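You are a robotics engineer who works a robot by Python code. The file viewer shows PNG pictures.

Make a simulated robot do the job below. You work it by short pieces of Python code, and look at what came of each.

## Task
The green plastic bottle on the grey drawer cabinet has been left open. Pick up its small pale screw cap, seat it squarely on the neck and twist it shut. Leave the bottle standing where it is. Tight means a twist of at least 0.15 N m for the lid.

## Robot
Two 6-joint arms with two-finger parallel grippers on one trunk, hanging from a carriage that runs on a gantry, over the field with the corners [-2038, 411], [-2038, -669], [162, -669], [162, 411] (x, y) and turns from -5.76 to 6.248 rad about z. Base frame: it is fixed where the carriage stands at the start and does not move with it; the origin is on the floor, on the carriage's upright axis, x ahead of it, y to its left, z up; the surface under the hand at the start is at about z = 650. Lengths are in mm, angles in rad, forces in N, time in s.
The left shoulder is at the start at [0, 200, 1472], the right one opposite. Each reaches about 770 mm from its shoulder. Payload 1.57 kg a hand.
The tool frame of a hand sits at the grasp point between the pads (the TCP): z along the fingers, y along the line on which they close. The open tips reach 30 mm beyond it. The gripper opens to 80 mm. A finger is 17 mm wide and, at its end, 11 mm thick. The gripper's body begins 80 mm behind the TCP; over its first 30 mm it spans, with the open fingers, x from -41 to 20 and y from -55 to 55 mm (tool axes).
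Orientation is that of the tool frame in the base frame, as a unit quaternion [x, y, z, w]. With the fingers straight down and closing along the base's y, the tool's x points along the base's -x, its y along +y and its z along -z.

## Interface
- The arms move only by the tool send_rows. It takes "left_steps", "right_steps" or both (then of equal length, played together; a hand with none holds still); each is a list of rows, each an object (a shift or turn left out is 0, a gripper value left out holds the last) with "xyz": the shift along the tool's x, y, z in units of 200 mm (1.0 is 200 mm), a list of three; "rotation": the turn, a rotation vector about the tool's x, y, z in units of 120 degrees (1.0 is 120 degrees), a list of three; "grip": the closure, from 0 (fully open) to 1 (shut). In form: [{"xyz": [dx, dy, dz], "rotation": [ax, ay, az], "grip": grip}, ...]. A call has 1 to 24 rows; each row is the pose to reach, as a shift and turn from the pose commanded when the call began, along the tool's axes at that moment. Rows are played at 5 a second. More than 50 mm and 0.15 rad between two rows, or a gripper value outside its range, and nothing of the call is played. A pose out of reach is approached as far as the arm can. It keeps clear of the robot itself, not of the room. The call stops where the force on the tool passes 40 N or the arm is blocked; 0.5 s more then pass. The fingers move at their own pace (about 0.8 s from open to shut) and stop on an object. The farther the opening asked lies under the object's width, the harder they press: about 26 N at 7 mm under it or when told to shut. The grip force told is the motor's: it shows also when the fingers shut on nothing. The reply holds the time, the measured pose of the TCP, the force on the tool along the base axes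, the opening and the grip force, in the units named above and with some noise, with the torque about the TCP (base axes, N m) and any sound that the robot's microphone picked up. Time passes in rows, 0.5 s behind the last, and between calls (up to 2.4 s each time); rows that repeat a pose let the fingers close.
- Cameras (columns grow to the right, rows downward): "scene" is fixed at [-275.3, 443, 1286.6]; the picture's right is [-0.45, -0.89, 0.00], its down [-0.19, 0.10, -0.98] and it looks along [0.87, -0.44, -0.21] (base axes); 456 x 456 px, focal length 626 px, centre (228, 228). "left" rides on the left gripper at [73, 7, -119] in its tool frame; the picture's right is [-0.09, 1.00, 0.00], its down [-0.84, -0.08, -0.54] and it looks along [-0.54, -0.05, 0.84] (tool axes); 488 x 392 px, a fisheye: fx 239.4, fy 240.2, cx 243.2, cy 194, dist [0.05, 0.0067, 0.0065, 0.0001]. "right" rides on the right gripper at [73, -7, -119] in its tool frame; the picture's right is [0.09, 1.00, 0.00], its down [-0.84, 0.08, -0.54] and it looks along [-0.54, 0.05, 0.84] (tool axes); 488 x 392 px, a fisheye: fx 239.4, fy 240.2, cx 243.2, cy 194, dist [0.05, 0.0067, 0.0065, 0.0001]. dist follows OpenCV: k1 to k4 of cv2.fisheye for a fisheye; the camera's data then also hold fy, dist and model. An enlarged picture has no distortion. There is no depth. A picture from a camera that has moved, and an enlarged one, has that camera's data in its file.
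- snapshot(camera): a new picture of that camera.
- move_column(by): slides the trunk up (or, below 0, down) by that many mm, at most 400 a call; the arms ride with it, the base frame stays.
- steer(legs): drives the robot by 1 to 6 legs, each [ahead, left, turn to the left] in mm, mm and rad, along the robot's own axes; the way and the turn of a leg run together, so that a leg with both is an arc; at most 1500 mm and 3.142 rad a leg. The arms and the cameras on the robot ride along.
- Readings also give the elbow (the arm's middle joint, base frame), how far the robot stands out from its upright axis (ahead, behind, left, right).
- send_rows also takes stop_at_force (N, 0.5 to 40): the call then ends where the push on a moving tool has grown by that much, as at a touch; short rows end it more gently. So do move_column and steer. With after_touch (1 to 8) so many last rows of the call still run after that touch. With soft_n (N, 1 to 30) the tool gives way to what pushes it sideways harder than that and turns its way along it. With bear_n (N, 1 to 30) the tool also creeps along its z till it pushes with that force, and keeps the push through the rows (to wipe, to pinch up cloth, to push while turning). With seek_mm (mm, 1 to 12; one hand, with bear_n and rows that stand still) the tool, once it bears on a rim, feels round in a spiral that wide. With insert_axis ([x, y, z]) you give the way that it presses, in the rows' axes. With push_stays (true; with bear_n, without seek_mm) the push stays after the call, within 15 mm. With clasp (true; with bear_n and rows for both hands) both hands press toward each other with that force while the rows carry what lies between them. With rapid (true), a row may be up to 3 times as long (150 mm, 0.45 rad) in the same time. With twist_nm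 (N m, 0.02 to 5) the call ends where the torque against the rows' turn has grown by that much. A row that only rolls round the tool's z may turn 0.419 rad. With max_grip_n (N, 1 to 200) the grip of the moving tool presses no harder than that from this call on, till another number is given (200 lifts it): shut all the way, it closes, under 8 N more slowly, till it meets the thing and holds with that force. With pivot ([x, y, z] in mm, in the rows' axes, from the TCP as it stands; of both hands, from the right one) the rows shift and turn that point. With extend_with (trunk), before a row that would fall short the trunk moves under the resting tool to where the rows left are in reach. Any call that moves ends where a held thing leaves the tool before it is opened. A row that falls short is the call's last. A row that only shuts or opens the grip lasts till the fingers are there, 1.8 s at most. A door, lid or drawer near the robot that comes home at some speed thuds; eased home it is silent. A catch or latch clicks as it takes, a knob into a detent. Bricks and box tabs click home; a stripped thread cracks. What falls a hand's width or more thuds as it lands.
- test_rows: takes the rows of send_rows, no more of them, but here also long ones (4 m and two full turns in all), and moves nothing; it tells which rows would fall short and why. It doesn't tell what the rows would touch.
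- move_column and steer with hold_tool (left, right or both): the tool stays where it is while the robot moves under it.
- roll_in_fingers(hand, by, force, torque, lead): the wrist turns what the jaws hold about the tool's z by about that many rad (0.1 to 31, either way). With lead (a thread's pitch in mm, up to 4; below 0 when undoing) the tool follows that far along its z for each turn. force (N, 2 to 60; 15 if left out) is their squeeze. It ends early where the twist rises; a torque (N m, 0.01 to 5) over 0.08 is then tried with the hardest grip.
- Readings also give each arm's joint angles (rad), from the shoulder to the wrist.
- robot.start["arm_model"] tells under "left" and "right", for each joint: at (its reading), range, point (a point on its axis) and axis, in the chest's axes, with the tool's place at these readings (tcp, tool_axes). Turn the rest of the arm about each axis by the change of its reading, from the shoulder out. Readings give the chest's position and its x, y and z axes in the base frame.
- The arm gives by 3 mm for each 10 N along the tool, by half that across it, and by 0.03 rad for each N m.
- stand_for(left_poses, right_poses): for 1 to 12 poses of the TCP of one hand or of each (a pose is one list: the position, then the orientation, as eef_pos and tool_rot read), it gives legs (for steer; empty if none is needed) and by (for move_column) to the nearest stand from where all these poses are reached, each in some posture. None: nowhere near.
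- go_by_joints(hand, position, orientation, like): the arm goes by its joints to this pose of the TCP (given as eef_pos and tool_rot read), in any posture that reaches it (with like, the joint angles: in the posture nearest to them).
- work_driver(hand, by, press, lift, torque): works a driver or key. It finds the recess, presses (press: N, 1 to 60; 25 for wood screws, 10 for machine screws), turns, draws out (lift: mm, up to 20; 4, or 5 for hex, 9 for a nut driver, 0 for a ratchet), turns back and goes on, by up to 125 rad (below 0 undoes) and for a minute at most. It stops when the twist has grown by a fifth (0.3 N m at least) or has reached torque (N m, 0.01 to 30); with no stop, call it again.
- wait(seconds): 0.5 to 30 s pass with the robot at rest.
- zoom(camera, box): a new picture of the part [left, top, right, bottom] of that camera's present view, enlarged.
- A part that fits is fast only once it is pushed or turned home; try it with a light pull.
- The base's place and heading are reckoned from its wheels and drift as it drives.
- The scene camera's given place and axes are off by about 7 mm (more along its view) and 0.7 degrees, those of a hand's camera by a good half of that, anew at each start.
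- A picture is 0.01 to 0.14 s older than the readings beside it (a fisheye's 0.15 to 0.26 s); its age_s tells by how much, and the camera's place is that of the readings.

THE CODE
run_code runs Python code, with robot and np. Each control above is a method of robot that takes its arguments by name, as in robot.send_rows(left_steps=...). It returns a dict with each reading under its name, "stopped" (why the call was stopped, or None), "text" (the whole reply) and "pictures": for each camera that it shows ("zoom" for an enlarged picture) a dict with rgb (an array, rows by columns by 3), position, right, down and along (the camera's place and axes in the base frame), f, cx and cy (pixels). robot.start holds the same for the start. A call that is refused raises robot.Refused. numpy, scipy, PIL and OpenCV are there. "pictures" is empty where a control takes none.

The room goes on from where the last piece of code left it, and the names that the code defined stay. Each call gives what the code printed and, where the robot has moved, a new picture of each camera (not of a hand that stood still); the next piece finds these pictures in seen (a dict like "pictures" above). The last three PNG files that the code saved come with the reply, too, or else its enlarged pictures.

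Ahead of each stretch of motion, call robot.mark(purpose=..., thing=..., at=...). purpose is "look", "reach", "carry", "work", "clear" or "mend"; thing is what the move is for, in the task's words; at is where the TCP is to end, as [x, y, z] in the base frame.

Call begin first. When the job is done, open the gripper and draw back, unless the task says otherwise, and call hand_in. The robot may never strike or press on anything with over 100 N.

Request:
begin()

```text
The code runs in /workdir/runs/start0.
time: 0.0
left_eef_pos: [519.6, 200.2, 1120.0]
left_tool_rot: [0.0, 0.877, 0.0, 0.48]
left_ft_force: [-0.3, 0.6, 0.5]
left_wrist_torque: [-0.02, -0.04, -0.02]
left_gripper_width: 80.1
left_grasp_force: 0.1
left_joint angles: [0.0, 0.223, 0.0, 1.737, 0.0, -0.96, 0.0]
left_elbow: [102.5, 200.2, 1184.8]
right_eef_pos: [520.4, -199.9, 1120.9]
right_tool_rot: [0.0, 0.877, 0.001, 0.48]
right_ft_force: [0.3, 0.9, 0.1]
right_wrist_torque: [-0.03, 0.04, 0.01]
right_gripper_width: 80.1
right_grasp_force: 0.0
right_joint angles: [0.0, 0.223, 0.0, 1.737, 0.0, -0.96, 0.0]
right_elbow: [99.0, -200.8, 1183.7]
trunk travel left (down, up): [-551.0, 85.0]
robot x, y, heading: [-1.7, -0.5, -0.001]
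stands out: [549.0, 94.0, 263.0, 263.0]
chest position: [0.6, -0.1, 1471.2]
chest axes: [[1.0, 0.0, 0.0], [0.0, 1.0, 0.0], [0.0, 0.0, 1.0]]
at 0 s; pictures: scene, right, left
```

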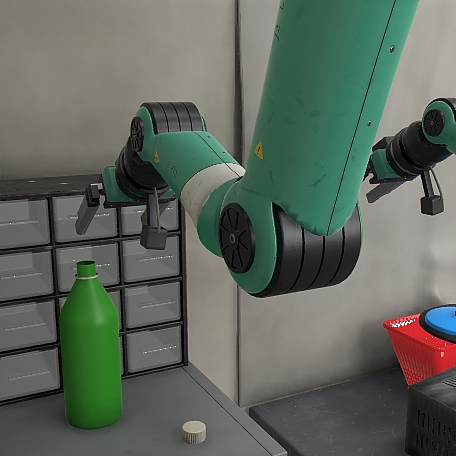

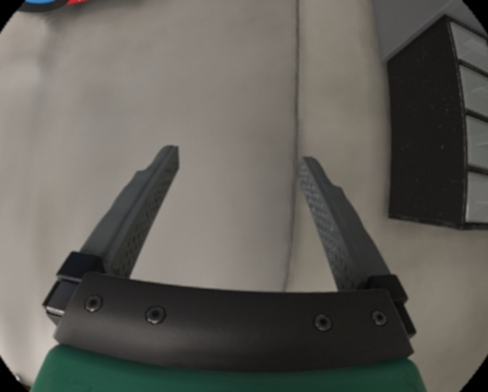

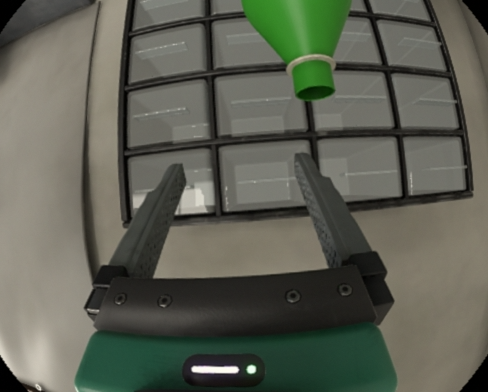

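```python
import json
from PIL import Image
s=robot.start
print(s.keys())
for k,v in s.items():
    if k not in('pictures','text'): print(k,v)
for c,p in s['pictures'].items():
    print(c,{k:v for k,v in p.items() if k!='rgb'})
z1=robot.zoom(camera='scene',box=[30,240,240,450])
z2=robot.zoom(camera='scene',box=[156,380,232,456])
z3=robot.zoom(camera='scene',box=[50,240,126,316])
for z in (z1,z2,z3):
    print({k:(v if k!='rgb' else v.shape) for k,v in z['pictures']['zoom'].items()})
```

```text
dict_keys(['stopped', 'text', 'time', 'left_eef_pos', 'left_tool_rot', 'left_ft_force', 'left_wrist_torque', 'left_gripper_width', 'left_grasp_force', 'left_joint angles', 'left_elbow', 'right_eef_pos', 'right_tool_rot', 'right_ft_force', 'right_wrist_torque', 'right_gripper_width', 'right_grasp_force', 'right_joint angles', 'right_elbow', 'trunk travel left (down, up)', 'robot x, y, heading', 'stands out', 'chest position', 'chest axes', 'pictures', 'arm_model'])
stopped None
time 0.0
left_eef_pos [519.6, 200.2, 1120.0]
left_tool_rot [0.0, 0.877, 0.0, 0.48]
left_ft_force [-0.3, 0.6, 0.5]
left_wrist_torque [-0.02, -0.04, -0.02]
left_gripper_width 80.1
left_grasp_force 0.1
left_joint angles [0.0, 0.223, 0.0, 1.737, 0.0, -0.96, 0.0]
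left_elbow [102.5, 200.2, 1184.8]
right_eef_pos [520.4, -199.9, 1120.9]
right_tool_rot [0.0, 0.877, 0.001, 0.48]
right_ft_force [0.3, 0.9, 0.1]
right_wrist_torque [-0.03, 0.04, 0.01]
right_gripper_width 80.1
right_grasp_force 0.0
right_joint angles [0.0, 0.223, 0.0, 1.737, 0.0, -0.96, 0.0]
right_elbow [99.0, -200.8, 1183.7]
trunk travel left (down, up) [-551.0, 85.0]
robot x, y, heading [-1.7, -0.5, -0.001]
stands out [549.0, 94.0, 263.0, 263.0]
chest position [0.6, -0.1, 1471.2]
chest axes [[1.0, 0.0, 0.0], [0.0, 1.0, 0.0], [0.0, 0.0, 1.0]]
arm_model {'left': {'at': [-0.00017, 0.2241, 0.0, 1.73573, 0.00035, -0.95941, -0.00052], 'range': [[-1.8675, 1.8675], [-1.15192, 2.16421], [0.0, 0.0], [0.03491, 2.56563], [-2.86234, 2.86234], [-0.95993, 2.00713], [-3.00197, 3.00197]], 'point': [[0.0, 199.6, 95.2], [0.0, 199.6, 0.0], [20.2, 199.6, -88.6], [99.9, 199.5, -287.9], [182.2, 199.5, -290.3], [330.1, 199.5, -229.6], [389.0, 199.5, -267.4]], 'axis': [[0.0, 0.0, 1.0], [-0.0002, -1.0, 0.0], [0.0, 0.0, 0.0], [-0.0002, -1.0, 0.0], [-0.9253, 0.0002, -0.3793], [-0.0004, -1.0, 0.0003], [-0.8416, 0.0005, 0.54]], 'slides': [False, False, False, False, False, False, False], 'tcp': [519.5, 199.4, -351.2], 'tool_axes': [[-0.54, 0.0005, -0.8416], [0.0007, 1.0, 0.0001], [0.8416, -0.0005, -0.54]]}, 'right': {'at': [0.0, 0.22427, 0.0, 1.73713, 0.0, -0.95993, -0.00017], 'range': [[-1.8675, 1.8675], [-1.15192, 2.16421], [0.0, 0.0], [0.03491, 2.56563], [-2.86234, 2.86234], [-0.95993, 2.00713], [-3.00197, 3.00197]], 'point': [[0.0, -199.6, 95.2], [0.0, -199.6, 0.0], [20.2, -199.6, -88.6], [99.9, -199.6, -287.9], [182.2, -199.6, -290.1], [330.1, -199.6, -229.3], [389.0, -199.6, -267.0]], 'axis': [[0.0, 0.0, -1.0], [-0.0001, -1.0, 0.0], [0.0, 0.0, 0.0], [-0.0001, -1.0, 0.0], [0.9247, -0.0001, 0.3807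], [0.0, -1.0, -0.0001], [0.8422, 0.0, -0.5391]], 'slides': [False, False, False, False, False, False, False], 'tcp': [519.6, -199.6, -350.6], 'tool_axes': [[-0.5391, -0.0001, -0.8422], [0.0, 1.0, 0.0], [0.8422, 0.0, -0.5391]]}}
scene {'position': array([-275.3,  443. , 1286.6]), 'right': array([-0.4523, -0.8919,  0.    ]), 'down': array([-0.1873,  0.095 , -0.9777]), 'along': array([ 0.872 , -0.4422, -0.21  ]), 'f': 626.4, 'cx': 228.0, 'cy': 228.0, 'age_s': 0.134}
right {'position': array([ 378.7, -206.2, 1124.1]), 'right': array([-0.0508,  0.9956, -0.0777]), 'down': array([-0.0047,  0.0775,  0.997 ]), 'along': array([9.987e-01, 5.110e-02, 9.000e-04]), 'f': 239.4, 'cx': 243.2, 'cy': 194.0, 'fy': 240.2, 'dist': array([0.05  , 0.0067, 0.0065, 0.0001]), 'model': 'fisheye', 'age_s': 0.224}
left {'position': array([ 379.7,  207.4, 1122.7]), 'right': array([0.0489, 0.9957, 0.0784]), 'down': array([-0.0043, -0.0783,  0.9969]), 'along': array([ 9.988e-01, -4.910e-02,  5.000e-04]), 'f': 239.4, 'cx': 243.2, 'cy': 194.0, 'fy': 240.2, 'dist': array([0.05  , 0.0067, 0.0065, 0.0001]), 'model': 'fisheye', 'age_s': 0.247}
{'position': array([-275.3,  443. , 1286.6]), 'right': array([-0.4523, -0.8919,  0.    ]), 'down': array([-0.1873,  0.095 , -0.9777]), 'along': array([ 0.872 , -0.4422, -0.21  ]), 'f': 1360.2, 'cx': 429.9, 'cy': -26.1, 'age_s': 0.134, 'rgb': (456, 456, 3)}
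{'position': array([-275.3,  443. , 1286.6]), 'right': array([-0.4523, -0.8919,  0.    ]), 'down': array([-0.1873,  0.095 , -0.9777]), 'along': array([ 0.872 , -0.4422, -0.21  ]), 'f': 3758.5, 'cx': 432.0, 'cy': -912.0, 'age_s': 0.134, 'rgb': (456, 456, 3)}
{'position': array([-275.3,  443. , 1286.6]), 'right': array([-0.4523, -0.8919,  0.    ]), 'down': array([-0.1873,  0.095 , -0.9777]), 'along': array([ 0.872 , -0.4422, -0.21  ]), 'f': 3758.5, 'cx': 1068.0, 'cy': -72.0, 'age_s': 0.134, 'rgb': (456, 456, 3)}
at 0 s; pictures: 002_zoom.png, 003_zoom.png, 004_zoom.png
```

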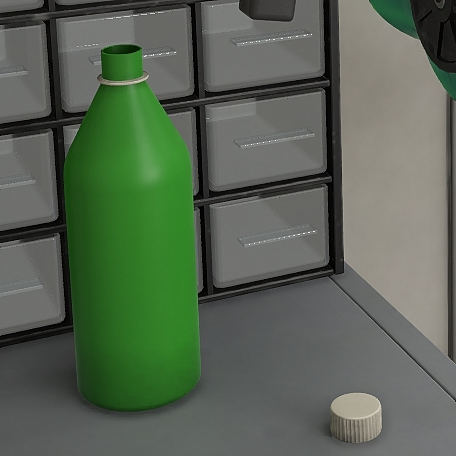

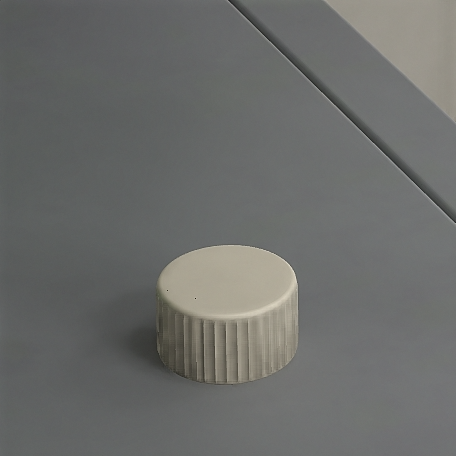

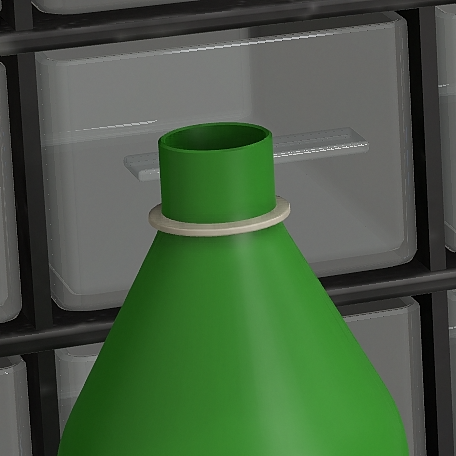

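```python
z4=robot.zoom(camera='left',box=[264,30,364,130])
z5=robot.zoom(camera='left',box=[180,0,420,200])
z6=robot.zoom(camera='right',box=[330,0,488,240])
for z in (z4,z5,z6):
    print({k:(v if k!='rgb' else v.shape) for k,v in z['pictures']['zoom'].items()})
```

```text
{'position': array([ 379.7,  207.4, 1122.7]), 'right': array([0.0489, 0.9957, 0.0784]), 'down': array([-0.0043, -0.0783,  0.9969]), 'along': array([ 9.988e-01, -4.910e-02,  5.000e-04]), 'f': 834.1, 'cx': -57.6, 'cy': 715.3, 'age_s': 0.247, 'rgb': (488, 488, 3)}
{'position': array([ 379.7,  207.4, 1122.7]), 'right': array([0.0489, 0.9957, 0.0784]), 'down': array([-0.0043, -0.0783,  0.9969]), 'along': array([ 9.988e-01, -4.910e-02,  5.000e-04]), 'f': 338.1, 'cx': 112.1, 'cy': 444.3, 'age_s': 0.247, 'rgb': (488, 488, 3)}
{'position': array([ 378.7, -206.2, 1124.1]), 'right': array([-0.0508,  0.9956, -0.0777]), 'down': array([-0.0047,  0.0775,  0.997 ]), 'along': array([9.987e-01, 5.110e-02, 9.000e-04]), 'f': 201.7, 'cx': 55.3, 'cy': 432.2, 'age_s': 0.224, 'rgb': (488, 488, 3)}
at 0 s; pictures: 005_zoom.png, 006_zoom.png, 007_zoom.png
```

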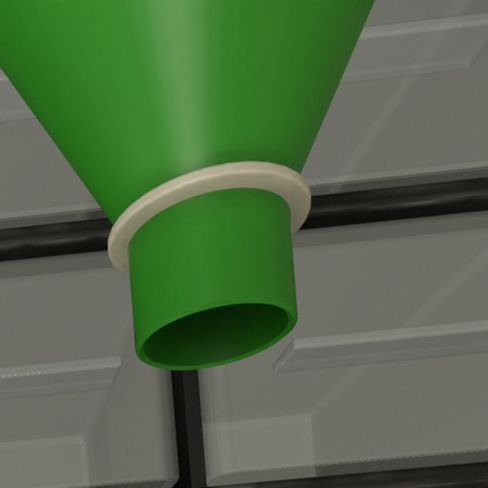

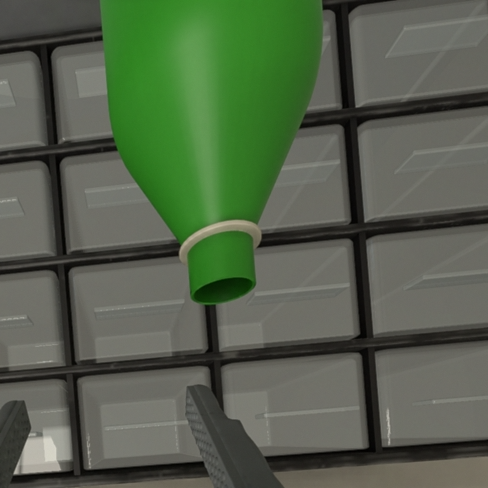

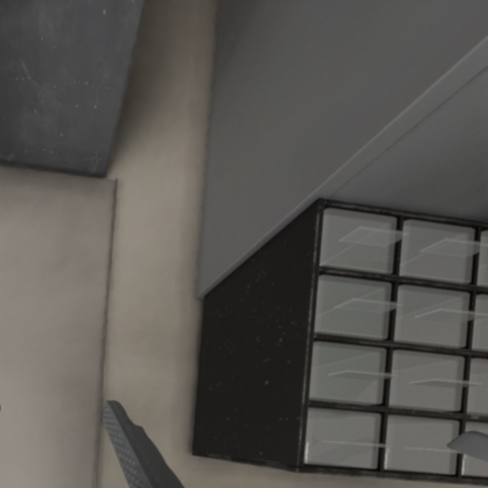

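```python
from scipy.spatial.transform import Rotation as R
import cv2
np.set_printoptions(precision=3,suppress=True)
def ray(p,u,v):
    if p.get('model')=='fisheye':
        K=np.array([[p['f'],0,p['cx']],[0,p['fy'],p['cy']],[0,0,1]])
        x,y=cv2.fisheye.undistortPoints(np.array([[[u,v]]],float),K,np.array(p['dist'],float))[0,0]
    else:
        x,y=(u-p['cx'])/p['f'],(v-p['cy'])/p['f']
    d=np.array(p['along'])+x*np.array(p['right'])+y*np.array(p['down'])
    return np.array(p['position'],float),d/np.linalg.norm(d)
def proj(p,X):
    X=np.atleast_2d(X)-p['position']
    c=np.stack([X@p['right'],X@p['down'],X@p['along']],1)
    if p.get('model')=='fisheye':
        r=np.hypot(c[:,0],c[:,1]); th=np.arctan2(r,c[:,2]); k=p['dist']
        td=th*(1+k[0]*th**2+k[1]*th**4+k[2]*th**6+k[3]*th**8)
        return np.stack([p['cx']+p['f']*td*c[:,0]/r,p['cy']+p['fy']*td*c[:,1]/r],1)
    return np.stack([p['cx']+p['f']*c[:,0]/c[:,2],p['cy']+p['f']*c[:,1]/c[:,2]],1)
def tri(*rays):
    A=np.zeros((3,3));b=np.zeros(3)
    for o,d in rays:
        M=np.eye(3)-np.outer(d,d);A+=M;b+=M@o
    X=np.linalg.solve(A,b)
    return X,[np.linalg.norm(np.cross(X-o,d)) for o,d in rays]
def atz(r,z):
    o,d=r; return o+d*(z-o[2])/d[2]
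Z=lambda z:z['pictures']['zoom']
neck,e=tri(ray(Z(z4),216.5,336),ray(Z(z3),215.5,137));print('neck',neck,e)
ring,e=tri(ray(Z(z4),210,222),ray(Z(z3),219.5,214));print('ring',ring,e)
sc=s['pictures']['scene']
dep=(neck-sc['position'])@sc['along'];print('neck dia',113*dep/3758.5,'ring',142*dep/3758.5)
# organiser's near right lower corner
c,e=tri(ray(Z(z1),343,273),ray(Z(z6),319,199));print('org corner',c,e)
for zz in (780,790,800,810,820,830):
    print(zz,atz(ray(Z(z1),139.5,383),zz),atz(ray(Z(z2),228,347),zz),atz(ray(Z(z1),343,273),zz))
```

```text
neck [ 516.087  249.778 1067.56 ] [np.float64(2.0414164289812615), np.float64(2.0414164289811247)]
ring [ 513.916  249.833 1050.621] [np.float64(2.2460223092240965), np.float64(2.246022309224051)]
neck dia 24.699478785361272 ring 31.03828307540974
org corner [587.976  73.519 853.495] [np.float64(6.180612005892924), np.float64(6.1806120058929)]
780 [641.533 218.666 780.   ] [510.568 101.844 780.   ] [749.498   8.711 780.   ]
790 [623.435 223.094 790.   ] [495.056 108.578 790.   ] [729.269  17.283 790.   ]
800 [605.338 227.522 800.   ] [479.543 115.312 800.   ] [709.04   25.856 800.   ]
810 [587.24 231.95 810.  ] [464.031 122.046 810.   ] [688.811  34.428 810.   ]
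820 [569.142 236.379 820.   ] [448.518 128.781 820.   ] [668.582  43.001 820.   ]
830 [551.044 240.807 830.   ] [433.005 135.515 830.   ] [648.353  51.574 830.   ]
at 0 s; pictures: none, as the robot has not moved
```

```python
def Rtool(az,tilt,flip=False):
    # tool z points to azimuth az (deg), tilt (deg) from straight down; y horizontal; camera (tool +x) below/behind
    a,t=np.radians([az,tilt])
    z=np.array([np.sin(t)*np.cos(a),np.sin(t)*np.sin(a),-np.cos(t)])
    y=np.array([-np.sin(a),np.cos(a),0.])
    if flip:y=-y
    return np.stack([np.cross(y,z),y,z],1)
def pose(p,M): return [float(x) for x in p]+[float(x) for x in R.from_matrix(M).as_quat()]
for t in (0,5,10,15,20,30,45):
    try:
        r=robot.stand_for(right_poses=[pose([516,250,1088],Rtool(0,t))])
        print(t,r['text'])
    except robot.Refused as e: print(t,'refused',e)
z7=robot.zoom(camera='scene',box=[0,160,240,400])
z8=robot.zoom(camera='scene',box=[156,256,456,456])
z9=robot.zoom(camera='scene',box=[45,345,140,440])
for z in (z7,z8,z9):
    print({k:(v if k!='rgb' else v.shape) for k,v in z['pictures']['zoom'].items()})
```

```text
0 legs: None
by: None
5 legs: None
by: None
10 legs: None
by: None
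15 legs: None
by: None
20 legs: [[150.0, 150.0, 0.0], [0.0, 0.0, 0.262]]
by: 0.0
30 legs: [[162.2, 150.0, 0.0]]
by: 0.0
45 legs: [[150.0, 150.0, 0.0]]
by: 0.0
{'position': array([-275.3,  443. , 1286.6]), 'right': array([-0.452, -0.892,  0.   ]), 'down': array([-0.187,  0.095, -0.978]), 'along': array([ 0.872, -0.442, -0.21 ]), 'f': 1190.2, 'cx': 433.2, 'cy': 129.2, 'age_s': 0.134, 'rgb': (456, 456, 3)}
{'position': array([-275.3,  443. , 1286.6]), 'right': array([-0.452, -0.892,  0.   ]), 'down': array([-0.187,  0.095, -0.978]), 'along': array([ 0.872, -0.442, -0.21 ]), 'f': 952.2, 'cx': 109.4, 'cy': 109.4, 'age_s': 0.134, 'rgb': (456, 456, 3)}
{'position': array([-275.3,  443. , 1286.6]), 'right': array([-0.452, -0.892,  0.   ]), 'down': array([-0.187,  0.095, -0.978]), 'along': array([ 0.872, -0.442, -0.21 ]), 'f': 3006.8, 'cx': 878.4, 'cy': -561.6, 'age_s': 0.134, 'rgb': (456, 456, 3)}
at 0 s; pictures: scene, 015_zoom.png, 016_zoom.png, 017_zoom.png
```

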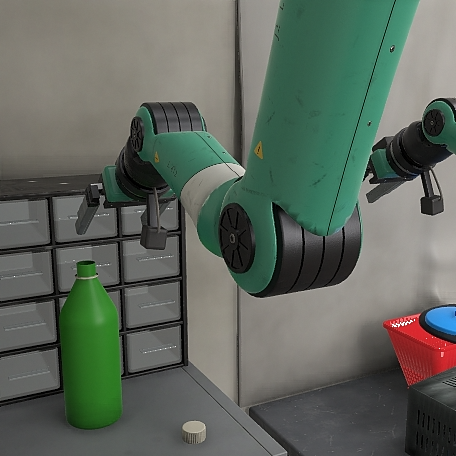

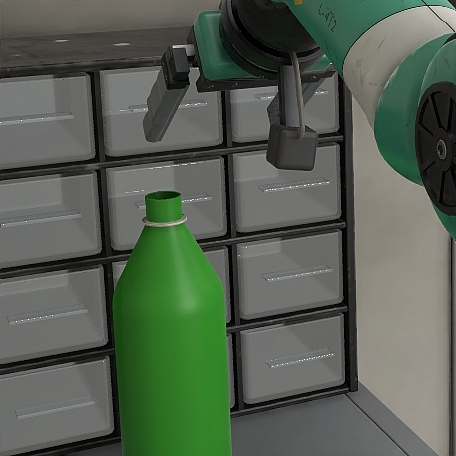

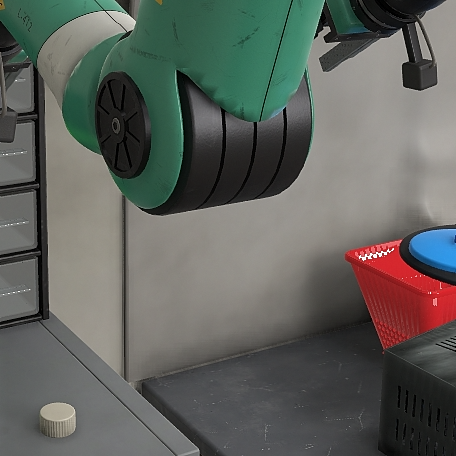

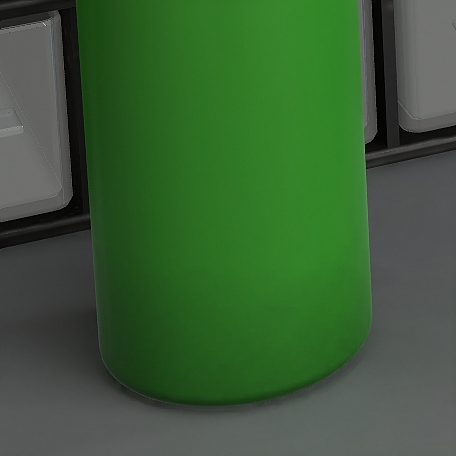

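```python
def sil(p,u,v,ax):
    o,d=ray(p,u,v); dh=d[:2]/np.linalg.norm(d[:2]); w=np.array(ax[:2])-o[:2]
    t=(w@dh)/np.linalg.norm(d[:2]); return dh[0]*w[1]-dh[1]*w[0], o[2]+t*d[2]
def green(im):
    im=im.astype(float); return (im[...,1]>1.35*im[...,0])&(im[...,1]>1.7*im[...,2])&(im[...,1]>25)
for p,rows in ((Z(z1),range(50,410,15)),(Z(z5),range(5,290,20))):
    g=green(p['rgb'])
    for v in rows:
        u=np.where(g[v,:330])[0]
        if len(u)<3: continue
        a=sil(p,u.min(),v+.5,neck);b=sil(p,u.max()+1,v+.5,neck)
        print(v,np.round(a,1),np.round(b,1),round(abs(a[0]-b[0]),1))
    print()
for zt in (846,850,854):
    print(zt,'base front',atz(ray(Z(z9),232,404),zt),'cab corner',atz(ray(Z(z8),199,448),zt),'org corner',atz(ray(Z(z8),48,320),zt),'org left',atz(ray(Z(z1),0,356),zt))
oc=atz(ray(Z(z8),48,320),850);ol=atz(ray(Z(z1),0,356),850)
n=np.cross(ol-oc,[0,0,1]);n/=np.linalg.norm(n)
def atplane(r,p0,n):o,d=r;return o+d*((p0-o)@n)/(d@n)
print(n,atplane(ray(Z(z7),0,68),oc,n),atplane(ray(Z(z7),150,57),oc,n))
L=s['pictures']['left']
print(atplane(ray(L,122,226),oc,n),atplane(ray(L,472,196),oc,n))
```

```text
50 [ -12.6 1069.8] [  11.5 1068.3] 24.1
65 [ -12.5 1060.4] [  11.1 1058.8] 23.6
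80 [  -7.6 1050.6] [   0.6 1050. ] 8.3
95 [ -17.5 1041.9] [  17.4 1039.5] 34.9
110 [ -22.1 1032.9] [  23.  1029.6] 45.1
125 [ -26.7 1023.8] [  28.1 1019.7] 54.7
140 [ -31.3 1014.7] [  33.7 1009.7] 65.0
155 [ -35.9 1005.7] [ 37.  999.7] 72.9
170 [-38.7 996.4] [ 37.9 989.9] 76.6
185 [-38.7 986.7] [ 38.1 980. ] 76.8
200 [-39.2 977.1] [ 39.  970.1] 78.2
215 [-38.5 967.3] [ 38.7 960.1] 77.2
230 [-39.1 957.6] [ 38.3 950.2] 77.4
245 [-38.4 947.7] [ 38.6 940.1] 77.0
260 [-38.4 937.8] [ 38.8 930. ] 77.2
275 [-38.3 927.8] [ 38.5 919.8] 76.7
290 [-37.6 917.8] [ 38.7 909.6] 76.3
305 [-37.6 907.7] [ 38.4 899.4] 75.9
320 [-37.5 897.6] [ 38.6 889.1] 76.1
335 [-37.4 887.5] [ 38.9 878.7] 76.3
350 [-36.8 877.2] [ 38.5 868.3] 75.3
365 [-36.7 866.9] [ 38.8 857.8] 75.5
380 [-36.  856.5] [ 37.1 847.4] 73.2
395 [-34.1 845.8] [ 28.5 837.6] 62.7

5 [ 39.7 945.4] [-38.4 983.6] 78.0
25 [ 39.9 953.6] [-38.2 990.1] 78.1
45 [ 39.7 961.7] [-37.5 996. ] 77.2
65 [ 39.6 969.8] [ -36.3 1001.5] 75.8
85 [ 39.8 977.9] [ -34.7 1006.9] 74.5
105 [ 39.6 986. ] [ -32.3 1011.7] 71.9
125 [ 39.4 994.1] [ -30.1 1017. ] 69.5
145 [  38.5 1002.1] [ -26.3 1021.4] 64.8
165 [  35.1 1010. ] [ -23.3 1026.8] 58.4
185 [  30.  1018.1] [ -20.  1032.3] 50.0
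205 [  25.  1026.6] [ -16.8 1038.2] 41.9
225 [  20.1 1035.3] [   4.1 1038.4] 16.0
245 [  10.  1045.1] [ -11.7 1051.2] 21.7
265 [  13.  1052.7] [ -11.5 1058.8] 24.5
285 [  12.8 1060.9] [ -11.3 1066.5] 24.1

846 base front [489.129 258.048 846.   ] cab corner [327.399  54.011 846.   ] org corner [613.405  67.071 846.   ] org left [599.57  321.523 846.   ]
850 base front [482.189 259.727 850.   ] cab corner [321.927  57.542 850.   ] org corner [605.336  70.484 850.   ] org left [591.627 322.626 850.   ]
854 base front [475.249 261.406 854.   ] cab corner [316.455  61.074 854.   ] org corner [597.268  73.896 854.   ] org left [583.685 323.728 854.   ]
[ 0.999  0.054 -0.   ] [ 590.593  341.653 1154.408] [ 596.356  235.645 1154.054]
[ 605.567   66.245 1146.296] [ 584.943  445.55  1144.471]
at 0 s; pictures: none, as the robot has not moved
```

```python
from scipy.optimize import least_squares
AM=s['arm_model']
def rotm(a,t):
    a=np.array(a,float);n=np.linalg.norm(a)
    if n==0:return np.eye(3)
    a=a/n;K=np.array([[0,-a[2],a[1]],[a[2],0,-a[0]],[-a[1],a[0],0]])
    return np.eye(3)+np.sin(t)*K+(1-np.cos(t))*K@K
def fk(h,q,st):
    m=AM[h];Rm=np.eye(3);t=np.zeros(3);pts=[]
    for i in range(7):
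        p=np.array(m['point'][i]);pts.append(Rm@p+t)
        Ri=rotm(m['axis'][i],q[i]-m['at'][i]); t=t+Rm@(p-Ri@p); Rm=Rm@Ri
    C=rotm([0,0,1],st[2]);c=np.array([st[0],st[1],st[3]])
    return C@(Rm@np.array(m['tcp'])+t)+c, C@Rm@np.array(m['tool_axes']).T, np.array(pts)@C.T+c
L1=np.hypot(99.9,287.9);L2=np.hypot(230.2,58.5);L3=225.0
a1=np.arctan2(99.9,287.9)-0.2242; a2=np.arctan2(230.2,-58.5)-0.2242-1.7365; a3=np.arctan2(.925,-.38)-0.2242-1.7365
def ik(h,p,M,st,sg=-1):
    C=rotm([0,0,1],st[2]);c=np.array([st[0],st[1],st[3]])
    p=C.T@(np.array(p)-c);M=C.T@M; sgn=1 if h=='left' else -1
    w=p-L3*M[:,2]-np.array([0,199.6*sgn,0])
    yaw=np.arctan2(w[1],w[0]);r=np.hypot(w[0],w[1]);D=np.hypot(r,w[2])
    cb=(D*D-L1*L1-L2*L2)/(2*L1*L2)
    if abs(cb)>1:return None
    b=np.arccos(cb);u=np.arctan2(r,-w[2])-np.arctan2(L2*np.sin(b),L1+L2*np.cos(b))
    q2=u-a1;q4=u+b-a2-q2;fa=q2+q4+a3
    Y=rotm([0,0,1],yaw)
    fz=np.array([np.sin(fa),0,-np.cos(fa)]);fy=np.array([0,1.,0]);F=Y@np.stack([np.cross(fy,fz),fy,fz],1)
    W=F.T@M # Rz(a) Ry(-q6) Rz(c)
    be=np.arccos(np.clip(W[2,2],-1,1))*(-sg);k=np.sign(be)
    a=np.arctan2(k*W[1,2],k*W[0,2]);cc=np.arctan2(k*W[2,1],-k*W[2,0])
    return np.array([yaw*sgn,q2,0,q4,-sgn*a,-be,-sgn*cc])
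RG=np.array(AM['left']['range']);RG2=RG.copy();RG2[3,0]=0.55
def marg(q):
    if q is None:return -9
    return np.delete(np.minimum(q-RG2[:,0],RG2[:,1]-q),2).min()
for h in('left','right'):
    st=(100,200,0.1,1520);M=Rtool(20,45);q=ik(h,[516,250,1080],M,st);p,Mm,_=fk(h,q,st);print(q,p,np.abs(M-Mm).max())
B=np.array([515.,250.,0])
res=[]
for tilt in (30,35,40,45,50,55):
  for zc in (1480,1520,1550):
    best=(0,)
    for d in range(300,700,20):
        st=(515-d,250+199.6,0,zc)
        ok=[]
        for az in range(0,100,2):
            M=Rtool(az,tilt);p=np.array([515,250,1072.])-15*M[:,2]
            if marg(ik('right',p,M,st))<0.04:break
            ok.append(az)
        if ok and ok[-1]>best[0]:best=(ok[-1],d)
    print(tilt,zc,best)
```

```text
[-0.717  0.272  0.     1.448 -0.654 -1.274  1.017] [ 515.96   249.944 1079.954] 4.894134570970765e-05
[-0.567  0.145  0.     1.626 -0.261 -1.027  0.366] [ 516.018  249.994 1079.93 ] 0.000147560161384454
30 1480 (0,)
30 1520 (0,)
30 1550 (6, 580)
35 1480 (0,)
35 1520 (18, 600)
35 1550 (20, 580)
40 1480 (10, 620)
40 1520 (24, 600)
40 1550 (28, 560)
45 1480 (28, 620)
45 1520 (30, 580)
45 1550 (36, 560)
50 1480 (30, 620)
50 1520 (36, 580)
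50 1550 (36, 560)
55 1480 (34, 600)
55 1520 (34, 560)
55 1550 (38, 540)
at 0 s; pictures: none, as the robot has not moved
```

```python
def runs(ok,azs):
    out=[];i=0
    while i<len(ok):
        if ok[i]:
            j=i
            while j+1<len(ok) and ok[j+1]:j+=1
            out.append((azs[j]-azs[i],azs[i],azs[j]));i=j
        i+=1
    return out
azs=list(range(0,182,2))
for flip in(False,True):
 for tilt in (20,25,30,35,40,45,55):
  for zc in (1472,1520,1550):
    o=[]
    for d in range(250,650,50):
        st=(515-d,250+199.6,0,zc);ok=[]
        for az in azs:
            M=Rtool(az,tilt,flip);p=np.array([515,250,1072.])-15*M[:,2]
            ok.append(marg(ik('right',p,M,st,1))>0.04)
        rr=runs(ok,azs)
        if rr:o.append((d,)+max(rr)[1:])
    print(flip,tilt,zc,o)
```

```text
False 20 1472 [(400, 50, 58), (450, 54, 110), (500, 58, 88)]
False 20 1520 [(250, 46, 58), (300, 48, 66), (350, 52, 80), (400, 54, 110), (450, 58, 104), (500, 58, 74)]
False 20 1550 [(250, 48, 80), (300, 50, 90), (350, 54, 108), (400, 56, 104), (450, 58, 98), (500, 56, 64)]
False 25 1472 [(250, 30, 36), (300, 32, 40), (350, 34, 50), (400, 36, 68), (450, 38, 114), (500, 40, 84), (550, 40, 56)]
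False 25 1520 [(250, 32, 62), (300, 34, 70), (350, 36, 84), (400, 38, 124), (450, 40, 102), (500, 40, 74), (550, 38, 44)]
False 25 1550 [(250, 32, 80), (300, 34, 90), (350, 36, 124), (400, 38, 122), (450, 38, 92), (500, 38, 64)]
False 30 1472 [(250, 22, 44), (300, 24, 50), (350, 26, 58), (400, 28, 76), (450, 30, 106), (500, 32, 82), (550, 32, 58)]
False 30 1520 [(250, 22, 64), (300, 26, 72), (350, 28, 86), (400, 30, 124), (450, 30, 94), (500, 30, 72), (550, 30, 46)]
False 30 1550 [(250, 22, 80), (300, 26, 90), (350, 28, 132), (400, 28, 112), (450, 30, 86), (500, 30, 64), (550, 28, 36)]
False 35 1472 [(250, 16, 48), (300, 20, 56), (350, 22, 64), (400, 24, 80), (450, 24, 100), (500, 26, 78), (550, 26, 58), (600, 24, 34)]
False 35 1520 [(250, 16, 66), (300, 20, 74), (350, 22, 88), (400, 22, 112), (450, 24, 90), (500, 24, 70), (550, 24, 48)]
False 35 1550 [(250, 16, 78), (300, 18, 90), (350, 20, 132), (400, 22, 104), (450, 22, 82), (500, 22, 62), (550, 22, 40)]
False 40 1472 [(250, 12, 52), (300, 16, 60), (350, 18, 68), (400, 20, 86), (450, 20, 94), (500, 20, 76), (550, 22, 58), (600, 20, 38)]
False 40 1520 [(250, 12, 66), (300, 14, 76), (350, 16, 92), (400, 18, 104), (450, 20, 84), (500, 20, 68), (550, 20, 48), (600, 16, 24)]
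False 40 1550 [(250, 10, 78), (300, 14, 90), (350, 16, 118), (400, 18, 96), (450, 18, 78), (500, 18, 60), (550, 18, 40)]
False 45 1472 [(250, 8, 54), (300, 12, 62), (350, 14, 72), (400, 16, 92), (450, 16, 90), (500, 18, 74), (550, 18, 58), (600, 16, 38)]
False 45 1520 [(250, 8, 66), (300, 10, 76), (350, 14, 94), (400, 14, 98), (450, 16, 80), (500, 16, 64), (550, 16, 48), (600, 14, 26)]
False 45 1550 [(250, 8, 76), (300, 10, 90), (350, 12, 108), (400, 14, 90), (450, 14, 74), (500, 14, 58), (550, 14, 40), (600, 10, 12)]
False 55 1472 [(250, 4, 56), (300, 6, 66), (350, 8, 76), (400, 10, 96), (450, 12, 82), (500, 12, 68), (550, 12, 54), (600, 12, 38)]
False 55 1520 [(250, 4, 66), (300, 6, 78), (350, 8, 100), (400, 8, 86), (450, 10, 72), (500, 10, 58), (550, 10, 44), (600, 8, 26)]
False 55 1550 [(250, 2, 74), (300, 4, 96), (350, 6, 92), (400, 8, 78), (450, 8, 66), (500, 8, 52), (550, 8, 36), (600, 6, 14)]
True 20 1472 [(400, 50, 58), (450, 54, 110), (500, 58, 88)]
True 20 1520 [(250, 46, 58), (300, 48, 66), (350, 52, 80), (400, 54, 110), (450, 58, 104), (500, 58, 74)]
True 20 1550 [(250, 48, 80), (300, 50, 90), (350, 54, 108), (400, 56, 104), (450, 58, 98), (500, 56, 64)]
True 25 1472 [(250, 30, 36), (300, 32, 40), (350, 34, 50), (400, 36, 68), (450, 38, 114), (500, 40, 84), (550, 40, 56)]
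True 25 1520 [(250, 32, 62), (300, 34, 70), (350, 36, 84), (400, 38, 124), (450, 40, 102), (500, 40, 74), (550, 38, 44)]
True 25 1550 [(250, 32, 80), (300, 34, 90), (350, 36, 124), (400, 38, 122), (450, 38, 92), (500, 38, 64)]
True 30 1472 [(250, 22, 44), (300, 24, 50), (350, 26, 58), (400, 28, 76), (450, 30, 106), (500, 32, 82), (550, 32, 58)]
True 30 1520 [(250, 22, 64), (300, 26, 72), (350, 28, 86), (400, 30, 124), (450, 30, 94), (500, 30, 72), (550, 30, 46)]
True 30 1550 [(250, 22, 80), (300, 26, 90), (350, 28, 132), (400, 28, 112), (450, 30, 86), (500, 30, 64), (550, 28, 36)]
True 35 1472 [(250, 16, 48), (300, 20, 56), (350, 22, 64), (400, 24, 80), (450, 24, 100), (500, 26, 78), (550, 26, 58), (600, 24, 34)]
True 35 1520 [(250, 16, 66), (300, 20, 74), (350, 22, 88), (400, 22, 112), (450, 24, 90), (500, 24, 70), (550, 24, 48)]
True 35 1550 [(250, 16, 78), (300, 18, 90), (350, 20, 132), (400, 22, 104), (450, 22, 82), (500, 22, 62), (550, 22, 40)]
True 40 1472 [(250, 12, 52), (300, 16, 60), (350, 18, 68), (400, 20, 86), (450, 20, 94), (500, 20, 76), (550, 22, 58), (600, 20, 38)]
True 40 1520 [(250, 12, 66), (300, 14, 76), (350, 16, 92), (400, 18, 104), (450, 20, 84), (500, 20, 68), (550, 20, 48), (600, 16, 24)]
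True 40 1550 [(250, 10, 78), (300, 14, 90), (350, 16, 118), (400, 18, 96), (450, 18, 78), (500, 18, 60), (550, 18, 40)]
True 45 1472 [(250, 8, 54), (300, 12, 62), (350, 14, 72), (400, 16, 92), (450, 16, 90), (500, 18, 74), (550, 18, 58), (600, 16, 38)]
True 45 1520 [(250, 8, 66), (300, 10, 76), (350, 14, 94), (400, 14, 98), (450, 16, 80), (500, 16, 64), (550, 16, 48), (600, 14, 26)]
True 45 1550 [(250, 8, 76), (300, 10, 90), (350, 12, 108), (400, 14, 90), (450, 14, 74), (500, 14, 58), (550, 14, 40), (600, 10, 12)]
True 55 1472 [(250, 4, 56), (300, 6, 66), (350, 8, 76), (400, 10, 96), (450, 12, 82), (500, 12, 68), (550, 12, 54), (600, 12, 38)]
True 55 1520 [(250, 4, 66), (300, 6, 78), (350, 8, 100), (400, 8, 86), (450, 10, 72), (500, 10, 58), (550, 10, 44), (600, 8, 26)]
True 55 1550 [(250, 2, 74), (300, 4, 96), (350, 6, 92), (400, 8, 78), (450, 8, 66), (500, 8, 52), (550, 8, 36), (600, 6, 14)]
at 0 s; pictures: none, as the robot has not moved
```

```python
def cappose(c,az,tilt,off=17):
    M=Rtool(az,tilt);return np.array(c,float)-off*M[:,2],M
out=[]
for tilt in (30,35,40):
 for x in (120,140,155):
  for y in range(180,341,20):
   for hd in (0,-5,-10,-15,-20):
    st=(x,y,np.radians(hd),1548)
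    for a0 in (75,80,85,90):
        m=min(marg(ik('left',*cappose([515,250,1066],az,tilt),st,1)) for az in np.linspace(a0,a0-95,8))
        out.append((round(m,3),tilt,x,y,hd,a0))
out.sort(reverse=True)
for o in out[:15]:print(o)
print([o for o in out if o[4]==0][:6])
print([o for o in out if o[4]==-10][:6])
```

```text
(np.float64(0.113), 40, 155, 260, -20, 80)
(np.float64(0.113), 40, 140, 220, -20, 90)
(np.float64(0.111), 35, 155, 260, -20, 90)
(np.float64(0.111), 35, 155, 240, -15, 90)
(np.float64(0.108), 40, 140, 200, -15, 90)
(np.float64(0.106), 35, 140, 240, -20, 90)
(np.float64(0.103), 40, 155, 240, -20, 85)
(np.float64(0.1), 40, 155, 200, -15, 90)
(np.float64(0.096), 35, 155, 260, -20, 85)
(np.float64(0.095), 40, 155, 220, -15, 85)
(np.float64(0.091), 40, 120, 200, -20, 90)
(np.float64(0.087), 40, 140, 220, -20, 85)
(np.float64(0.084), 40, 140, 200, -20, 90)
(np.float64(0.083), 35, 155, 220, -15, 90)
(np.float64(0.077), 35, 140, 220, -20, 90)
[(np.float64(-0.032), 30, 155, 220, 0, 90), (np.float64(-0.04), 35, 155, 180, 0, 90), (np.float64(-0.06), 30, 155, 200, 0, 90), (np.float64(-0.072), 40, 155, 180, 0, 85), (np.float64(-0.072), 30, 140, 200, 0, 90), (np.float64(-0.076), 35, 155, 200, 0, 85)]
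[(np.float64(0.068), 40, 155, 180, -10, 90), (np.float64(0.066), 35, 155, 220, -10, 90), (np.float64(0.054), 40, 155, 200, -10, 90), (np.float64(0.044), 40, 140, 180, -10, 90), (np.float64(0.033), 35, 155, 240, -10, 85), (np.float64(0.032), 35, 155, 200, -10, 90)]
at 0 s; pictures: none, as the robot has not moved
```

```python
from scipy.spatial.distance import cdist
def seg(a,b,r,n):return [(*(np.array(a)+(np.array(b)-np.array(a))*t),r) for t in np.linspace(0,1,n)]
def handsph(h,w):
    S=[];sy=7 if h=='left' else -7
    for sg in(1,-1):
        S+=seg((0,sg*(w/2+7),22),(0,sg*(w/2+9),-75),9,9)
    for x in(-27,-10,6):S+=seg((x,-42,-95),(x,42,-95),17,5)
    S+=seg((0,0,-135),(0,0,-190),36,3)
    S+=[(0,20,-225,36),(0,-20,-225,36)]
    S+=[(79,sy,-129,19)]+seg((35,sy,-150),(70,sy,-135),10,3)
    return np.array(S,float)
HS={(h,w):handsph(h,w) for h in('left','right') for w in(30,45,80)}
def body(h,q,st,w):
    p,M,pts=fk(h,q,st);S=HS[h,w].copy();S[:,:3]=S[:,:3]@M.T+p
    A=seg(pts[5],pts[4],36,5)+seg(pts[4],pts[3],38,3)+[(*pts[3],52)]+seg(pts[3],pts[1],42,7)
    return np.vstack([S,A])
def clear(A,B):return (cdist(A[:,:3],B[:,:3])-A[:,3:]-B[:,3]).min()
im=np.ascontiguousarray(cv2.resize(sc['rgb'],None,fx=2,fy=2))
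for h in('left','right'):
    S=body(h,s[h+'_joint angles'],(0,0,0,1471.2),80)
    for c,uv in zip(S,proj(sc,S[:,:3])):
        cv2.circle(im,tuple(int(v) for v in uv*2),int(2*c[3]*sc['f']/((c[:3]-sc['position'])@sc['along'])),(255,255,0),1)
Image.fromarray(im).save('m.png')
def holdpose(z,az,tilt,off=12):
    M=Rtool(az,tilt);return np.array([515,250,z],float)-off*M[:,2],M
def evalst(st,ch,sg,tilt,azr,holds,mm=0.06):
    oh='right' if ch=='left' else 'left'
    qs=[ik(ch,*cappose([515,250,1064],az,tilt),st,sg) for az in azr]
    rr=runs([marg(q)>mm for q in qs],azr)
    if not rr:return None
    n,a,b=max(rr)
    if n<60:return None
    A=np.vstack([body(ch,qs[azr.index(az)],st,45) for az in list(range(a,b,12))+[b]])
    best=(-99,)
    for z,az,t in holds:
        for g in(-1,1):
            q=ik(oh,*holdpose(z,az,t),st,g)
            if marg(q)>0.08:
                c=clear(A,body(oh,q,st,80))
                if c>best[0]:best=(round(c),z,az,t,round(q[5],2))
                break
    return n,a,b,best
import time;t0=time.time()
azr=list(range(-24,93,3));out=[]
holds=[(z,az,t) for z in(940,960,980) for az in(15,30,45) for t in(55,60,65,70,75)]
for tilt in(30,35):
  for zc in(1500,1520,1545):
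    for y in(200,230,260,290):
      for hd in(0,-7,-14):
        st=(152,y,np.radians(hd),zc);r=evalst(st,'left',1,tilt,azr,holds)
        if r:out.append((r,tilt,zc,y,hd))
out.sort(key=lambda o:-o[0][0])
for o in out[:30]:print(o)
print(time.time()-t0)
```

```text
((99, -9, 90, (51, 960, 30, 70, np.float64(-0.44))), 35, 1520, 260, -14)
((96, -6, 90, (26, 980, 30, 65, np.float64(0.25))), 35, 1545, 230, -14)
((93, -6, 87, (54, 940, 30, 65, np.float64(-0.42))), 30, 1520, 290, -14)
((93, -3, 90, (36, 980, 30, 65, np.float64(-0.27))), 30, 1545, 260, -14)
((93, -12, 81, (65, 940, 30, 70, np.float64(-0.48))), 35, 1500, 290, -14)
((93, -3, 90, (54, 980, 45, 75, np.float64(-0.68))), 35, 1520, 230, -7)
((93, -3, 90, (8, 980, 45, 60, np.float64(-0.37))), 35, 1545, 200, -14)
((90, 0, 90, (66, 940, 45, 70, np.float64(-0.68))), 30, 1500, 260, -7)
((90, 0, 90, (55, 980, 45, 75, np.float64(-0.75))), 30, 1520, 260, -7)
((90, 0, 90, (36, 980, 30, 65, np.float64(0.25))), 30, 1545, 230, -14)
((90, -6, 84, (65, 940, 45, 70, np.float64(-0.68))), 35, 1500, 260, -7)
((90, 0, 90, (51, 980, 30, 75, np.float64(0.5))), 35, 1520, 200, -7)
((90, -12, 78, (56, 940, 30, 65, np.float64(-0.42))), 35, 1520, 290, -14)
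((90, 0, 90, (27, 960, 30, 60, np.float64(-0.19))), 35, 1545, 200, -7)
((90, -9, 81, (28, 960, 30, 60, np.float64(-0.22))), 35, 1545, 260, -14)
((87, 3, 90, (55, 980, 45, 75, np.float64(-0.68))), 30, 1520, 230, -7)
((87, 3, 90, (43, 980, 30, 70, np.float64(0.43))), 30, 1545, 230, -7)
((87, 3, 90, (67, 940, 45, 70, np.float64(-0.5))), 35, 1500, 200, 0)
((87, 0, 87, (67, 940, 45, 70, np.float64(-0.56))), 35, 1500, 230, 0)
((87, 3, 90, (56, 960, 45, 70, np.float64(-0.5))), 35, 1520, 200, 0)
((84, 6, 90, (66, 940, 45, 70, np.float64(-0.56))), 30, 1500, 230, 0)
((84, -3, 81, (65, 940, 45, 70, np.float64(-0.77))), 30, 1500, 290, -7)
((84, 6, 90, (57, 940, 45, 65, np.float64(-0.5))), 30, 1520, 230, 0)
((84, 6, 90, (39, 980, 45, 65, np.float64(-0.42))), 30, 1545, 200, -7)
((84, 6, 90, (24, 980, 45, 60, np.float64(-0.37))), 30, 1545, 200, -14)
((84, -6, 78, (46, 980, 30, 70, np.float64(-0.52))), 30, 1545, 290, -14)
((84, -6, 78, (56, 940, 30, 65, np.float64(-0.32))), 35, 1520, 260, -7)
((84, -3, 81, (43, 980, 30, 70, np.float64(0.43))), 35, 1545, 230, -7)
((81, 3, 84, (73, 940, 30, 75, np.float64(0.59))), 30, 1500, 260, 0)
((81, 9, 90, (55, 980, 45, 75, np.float64(-0.57))), 30, 1520, 200, 0)
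1.3511905670166016
at 0 s; pictures: m.png
```

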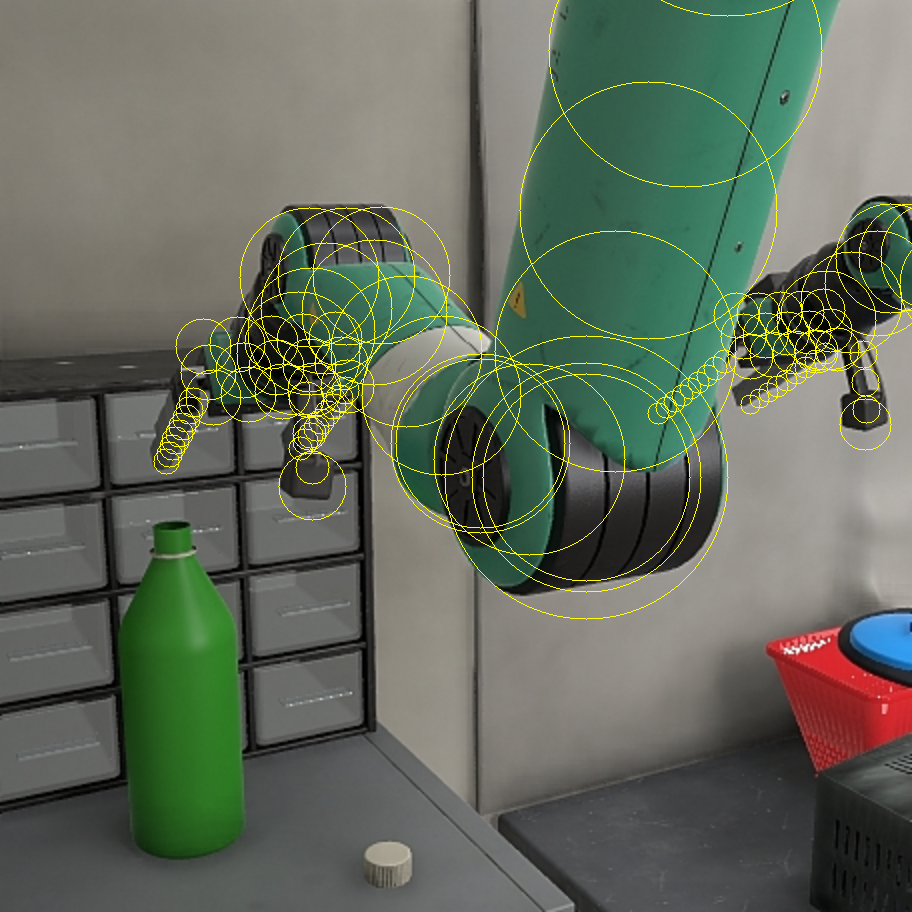

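```python
ZT=851
print('org back',atz(ray(Z(z6),201,298),ZT),'table back',atz(ray(Z(z6),105,176),650),atz(ray(sc,249,408),650),atz(ray(sc,398,366),650))
cb=atz(ray(sc,406,456),650);print('crate',cb,sil(sc,408,387,cb))
cb=atz(ray(sc,408,385),650);print('basket',cb,sil(sc,420,312,cb))
ST0=(0,0,0,1471.2);ST1=(152,260,np.radians(-14),1471.2);ST2=(152,260,np.radians(-14),1520)
def to_rob(p,M,st):
    C=rotm([0,0,1],st[2]);return C.T@(np.array(p)-[st[0],st[1],0]),C.T@M
def env(S):
    P,r=S[:,:3],S[:,3]
    def box(lo,hi):return (np.linalg.norm(np.maximum(np.maximum(lo-P,P-hi),0),axis=1)-r).min()
    bot=np.array(seg((515,250,880),(515,250,995),39,8)+[(515,250,1030,22),(515,250,1055,17)])
    return dict(org=round(box(np.array([585,64,850]),np.array([760,450,1152]))),cab=round(box(np.array([305,55,0]),np.array([760,500,ZT]))),bot=round(clear(S,bot)))
cap0=np.array([401.,149.5,ZT+9])
for az in(-30,-20,-10,0):
    for dz in(0,110):
        p,M=cappose(cap0+[0,0,dz],az,35);q=ik('left',p,M,ST1,1);print(az,dz,q,round(marg(q),2))
for az in (88,60,30,-7):
    q=ik('left',*cappose([515,250,1066],az,35),ST2,1);print(az,q,round(marg(q),2),env(body('left',q,ST2,45)))
q=ik('left',*cappose([515,250,1090],88,35),ST2,1);print(q,marg(q))
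p,M=cappose(cap0+[-10,0,110],-15,35);q1=ik('left',p,M,ST1,1);q0=np.array(s['left_joint angles']);qr=np.array(s['right_joint angles'])
Rb=body('right',qr,ST0,80)
for t in np.linspace(0,1,11):
    q=q0+(q1-q0)*t;S=body('left',q,ST0,80);print(round(t,1),fk('left',q,ST0)[0],fk('left',q,ST0)[1][:,2],round(clear(S,Rb)),env(S))
```

```text
org back [745.505  66.954 851.   ] table back [ 744.857 -133.135  650.   ] [ 765.949 -133.763  650.   ] [ 784.198 -549.664  650.   ]
crate [ 484.409 -300.699  650.   ] (np.float64(-4.293559521001498), np.float64(783.4262460352327))
basket [ 697.101 -500.86   650.   ] (np.float64(14.989304709659905), np.float64(823.3528327045461))
-30 0 [-0.996  0.015  0.     1.212  2.599  0.819 -2.131] 0.26
-30 110 [-0.996 -0.075  0.     1.793  2.734  1.259 -2.39 ] 0.13
-20 0 [-1.059  0.08   0.     1.132  2.518  0.93  -1.878] 0.34
-20 110 [-1.059 -0.016  0.     1.729  2.642  1.358 -2.169] 0.22
-10 0 [-1.102  0.163  0.     1.022  2.477  1.03  -1.663] 0.39
-10 110 [-1.102  0.054  0.     1.648  2.581  1.457 -1.975] 0.28
0 0 [-1.126  0.263  0.     0.873  2.462  1.106 -1.466] 0.32
0 110 [-1.126  0.132  0.     1.55   2.545  1.548 -1.799] 0.32
88 [-0.591  0.752  0.     0.716  2.705  1.902 -0.822] 0.11 {'org': 14, 'cab': 202, 'bot': 4}
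60 [-0.678  0.477  0.     1.226  2.548  1.906 -1.314] 0.1 {'org': 34, 'cab': 202, 'bot': 4}
30 [-0.708  0.224  0.     1.623  2.523  1.743 -1.808] 0.26 {'org': 44, 'cab': 202, 'bot': 4}
-7 [-0.568 -0.029  0.     1.944  2.764  1.431 -2.491] 0.1 {'org': 55, 'cab': 202, 'bot': 4}
[-0.591  0.725  0.     0.872  2.682  2.019 -0.883] -0.011528063650857234
0.0 [ 519.122  199.553 1119.85 ] [ 0.841 -0.    -0.54 ] 281 {'org': 38, 'cab': 248, 'bot': 32}
0.1 [ 526.49   102.002 1159.595] [ 0.904 -0.272 -0.329] 188 {'org': 17, 'cab': 257, 'bot': 120}
0.2 [ 513.331   29.579 1206.701] [ 0.894 -0.44  -0.085] 122 {'org': 49, 'cab': 269, 'bot': 183}
0.3 [ 492.242  -12.573 1248.959] [ 0.866 -0.482  0.136] 93 {'org': 107, 'cab': 283, 'bot': 227}
0.4 [ 473.411  -28.748 1274.318] [ 0.863 -0.419  0.283] 100 {'org': 142, 'cab': 296, 'bot': 256}
0.5 [ 460.556  -29.556 1273.959] [ 0.9   -0.301  0.314] 91 {'org': 146, 'cab': 299, 'bot': 268}
0.6 [ 449.744  -26.899 1244.662] [ 0.959 -0.181  0.216] 79 {'org': 130, 'cab': 287, 'bot': 267}
0.7 [ 431.466  -29.028 1189.847] [ 0.995 -0.098  0.005] 61 {'org': 130, 'cab': 264, 'bot': 245}
0.8 [ 395.082  -37.538 1118.989] [ 0.958 -0.06  -0.279] 59 {'org': 172, 'cab': 240, 'bot': 236}
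0.9 [ 333.884  -47.32  1045.518] [ 0.817 -0.044 -0.575] 64 {'org': 238, 'cab': 172, 'bot': 256}
1.0 [248.815 -49.343 983.705] [ 0.574 -0.01  -0.819] 47 {'org': 321, 'cab': 126, 'bot': 309}
at 0 s; pictures: none, as the robot has not moved
```

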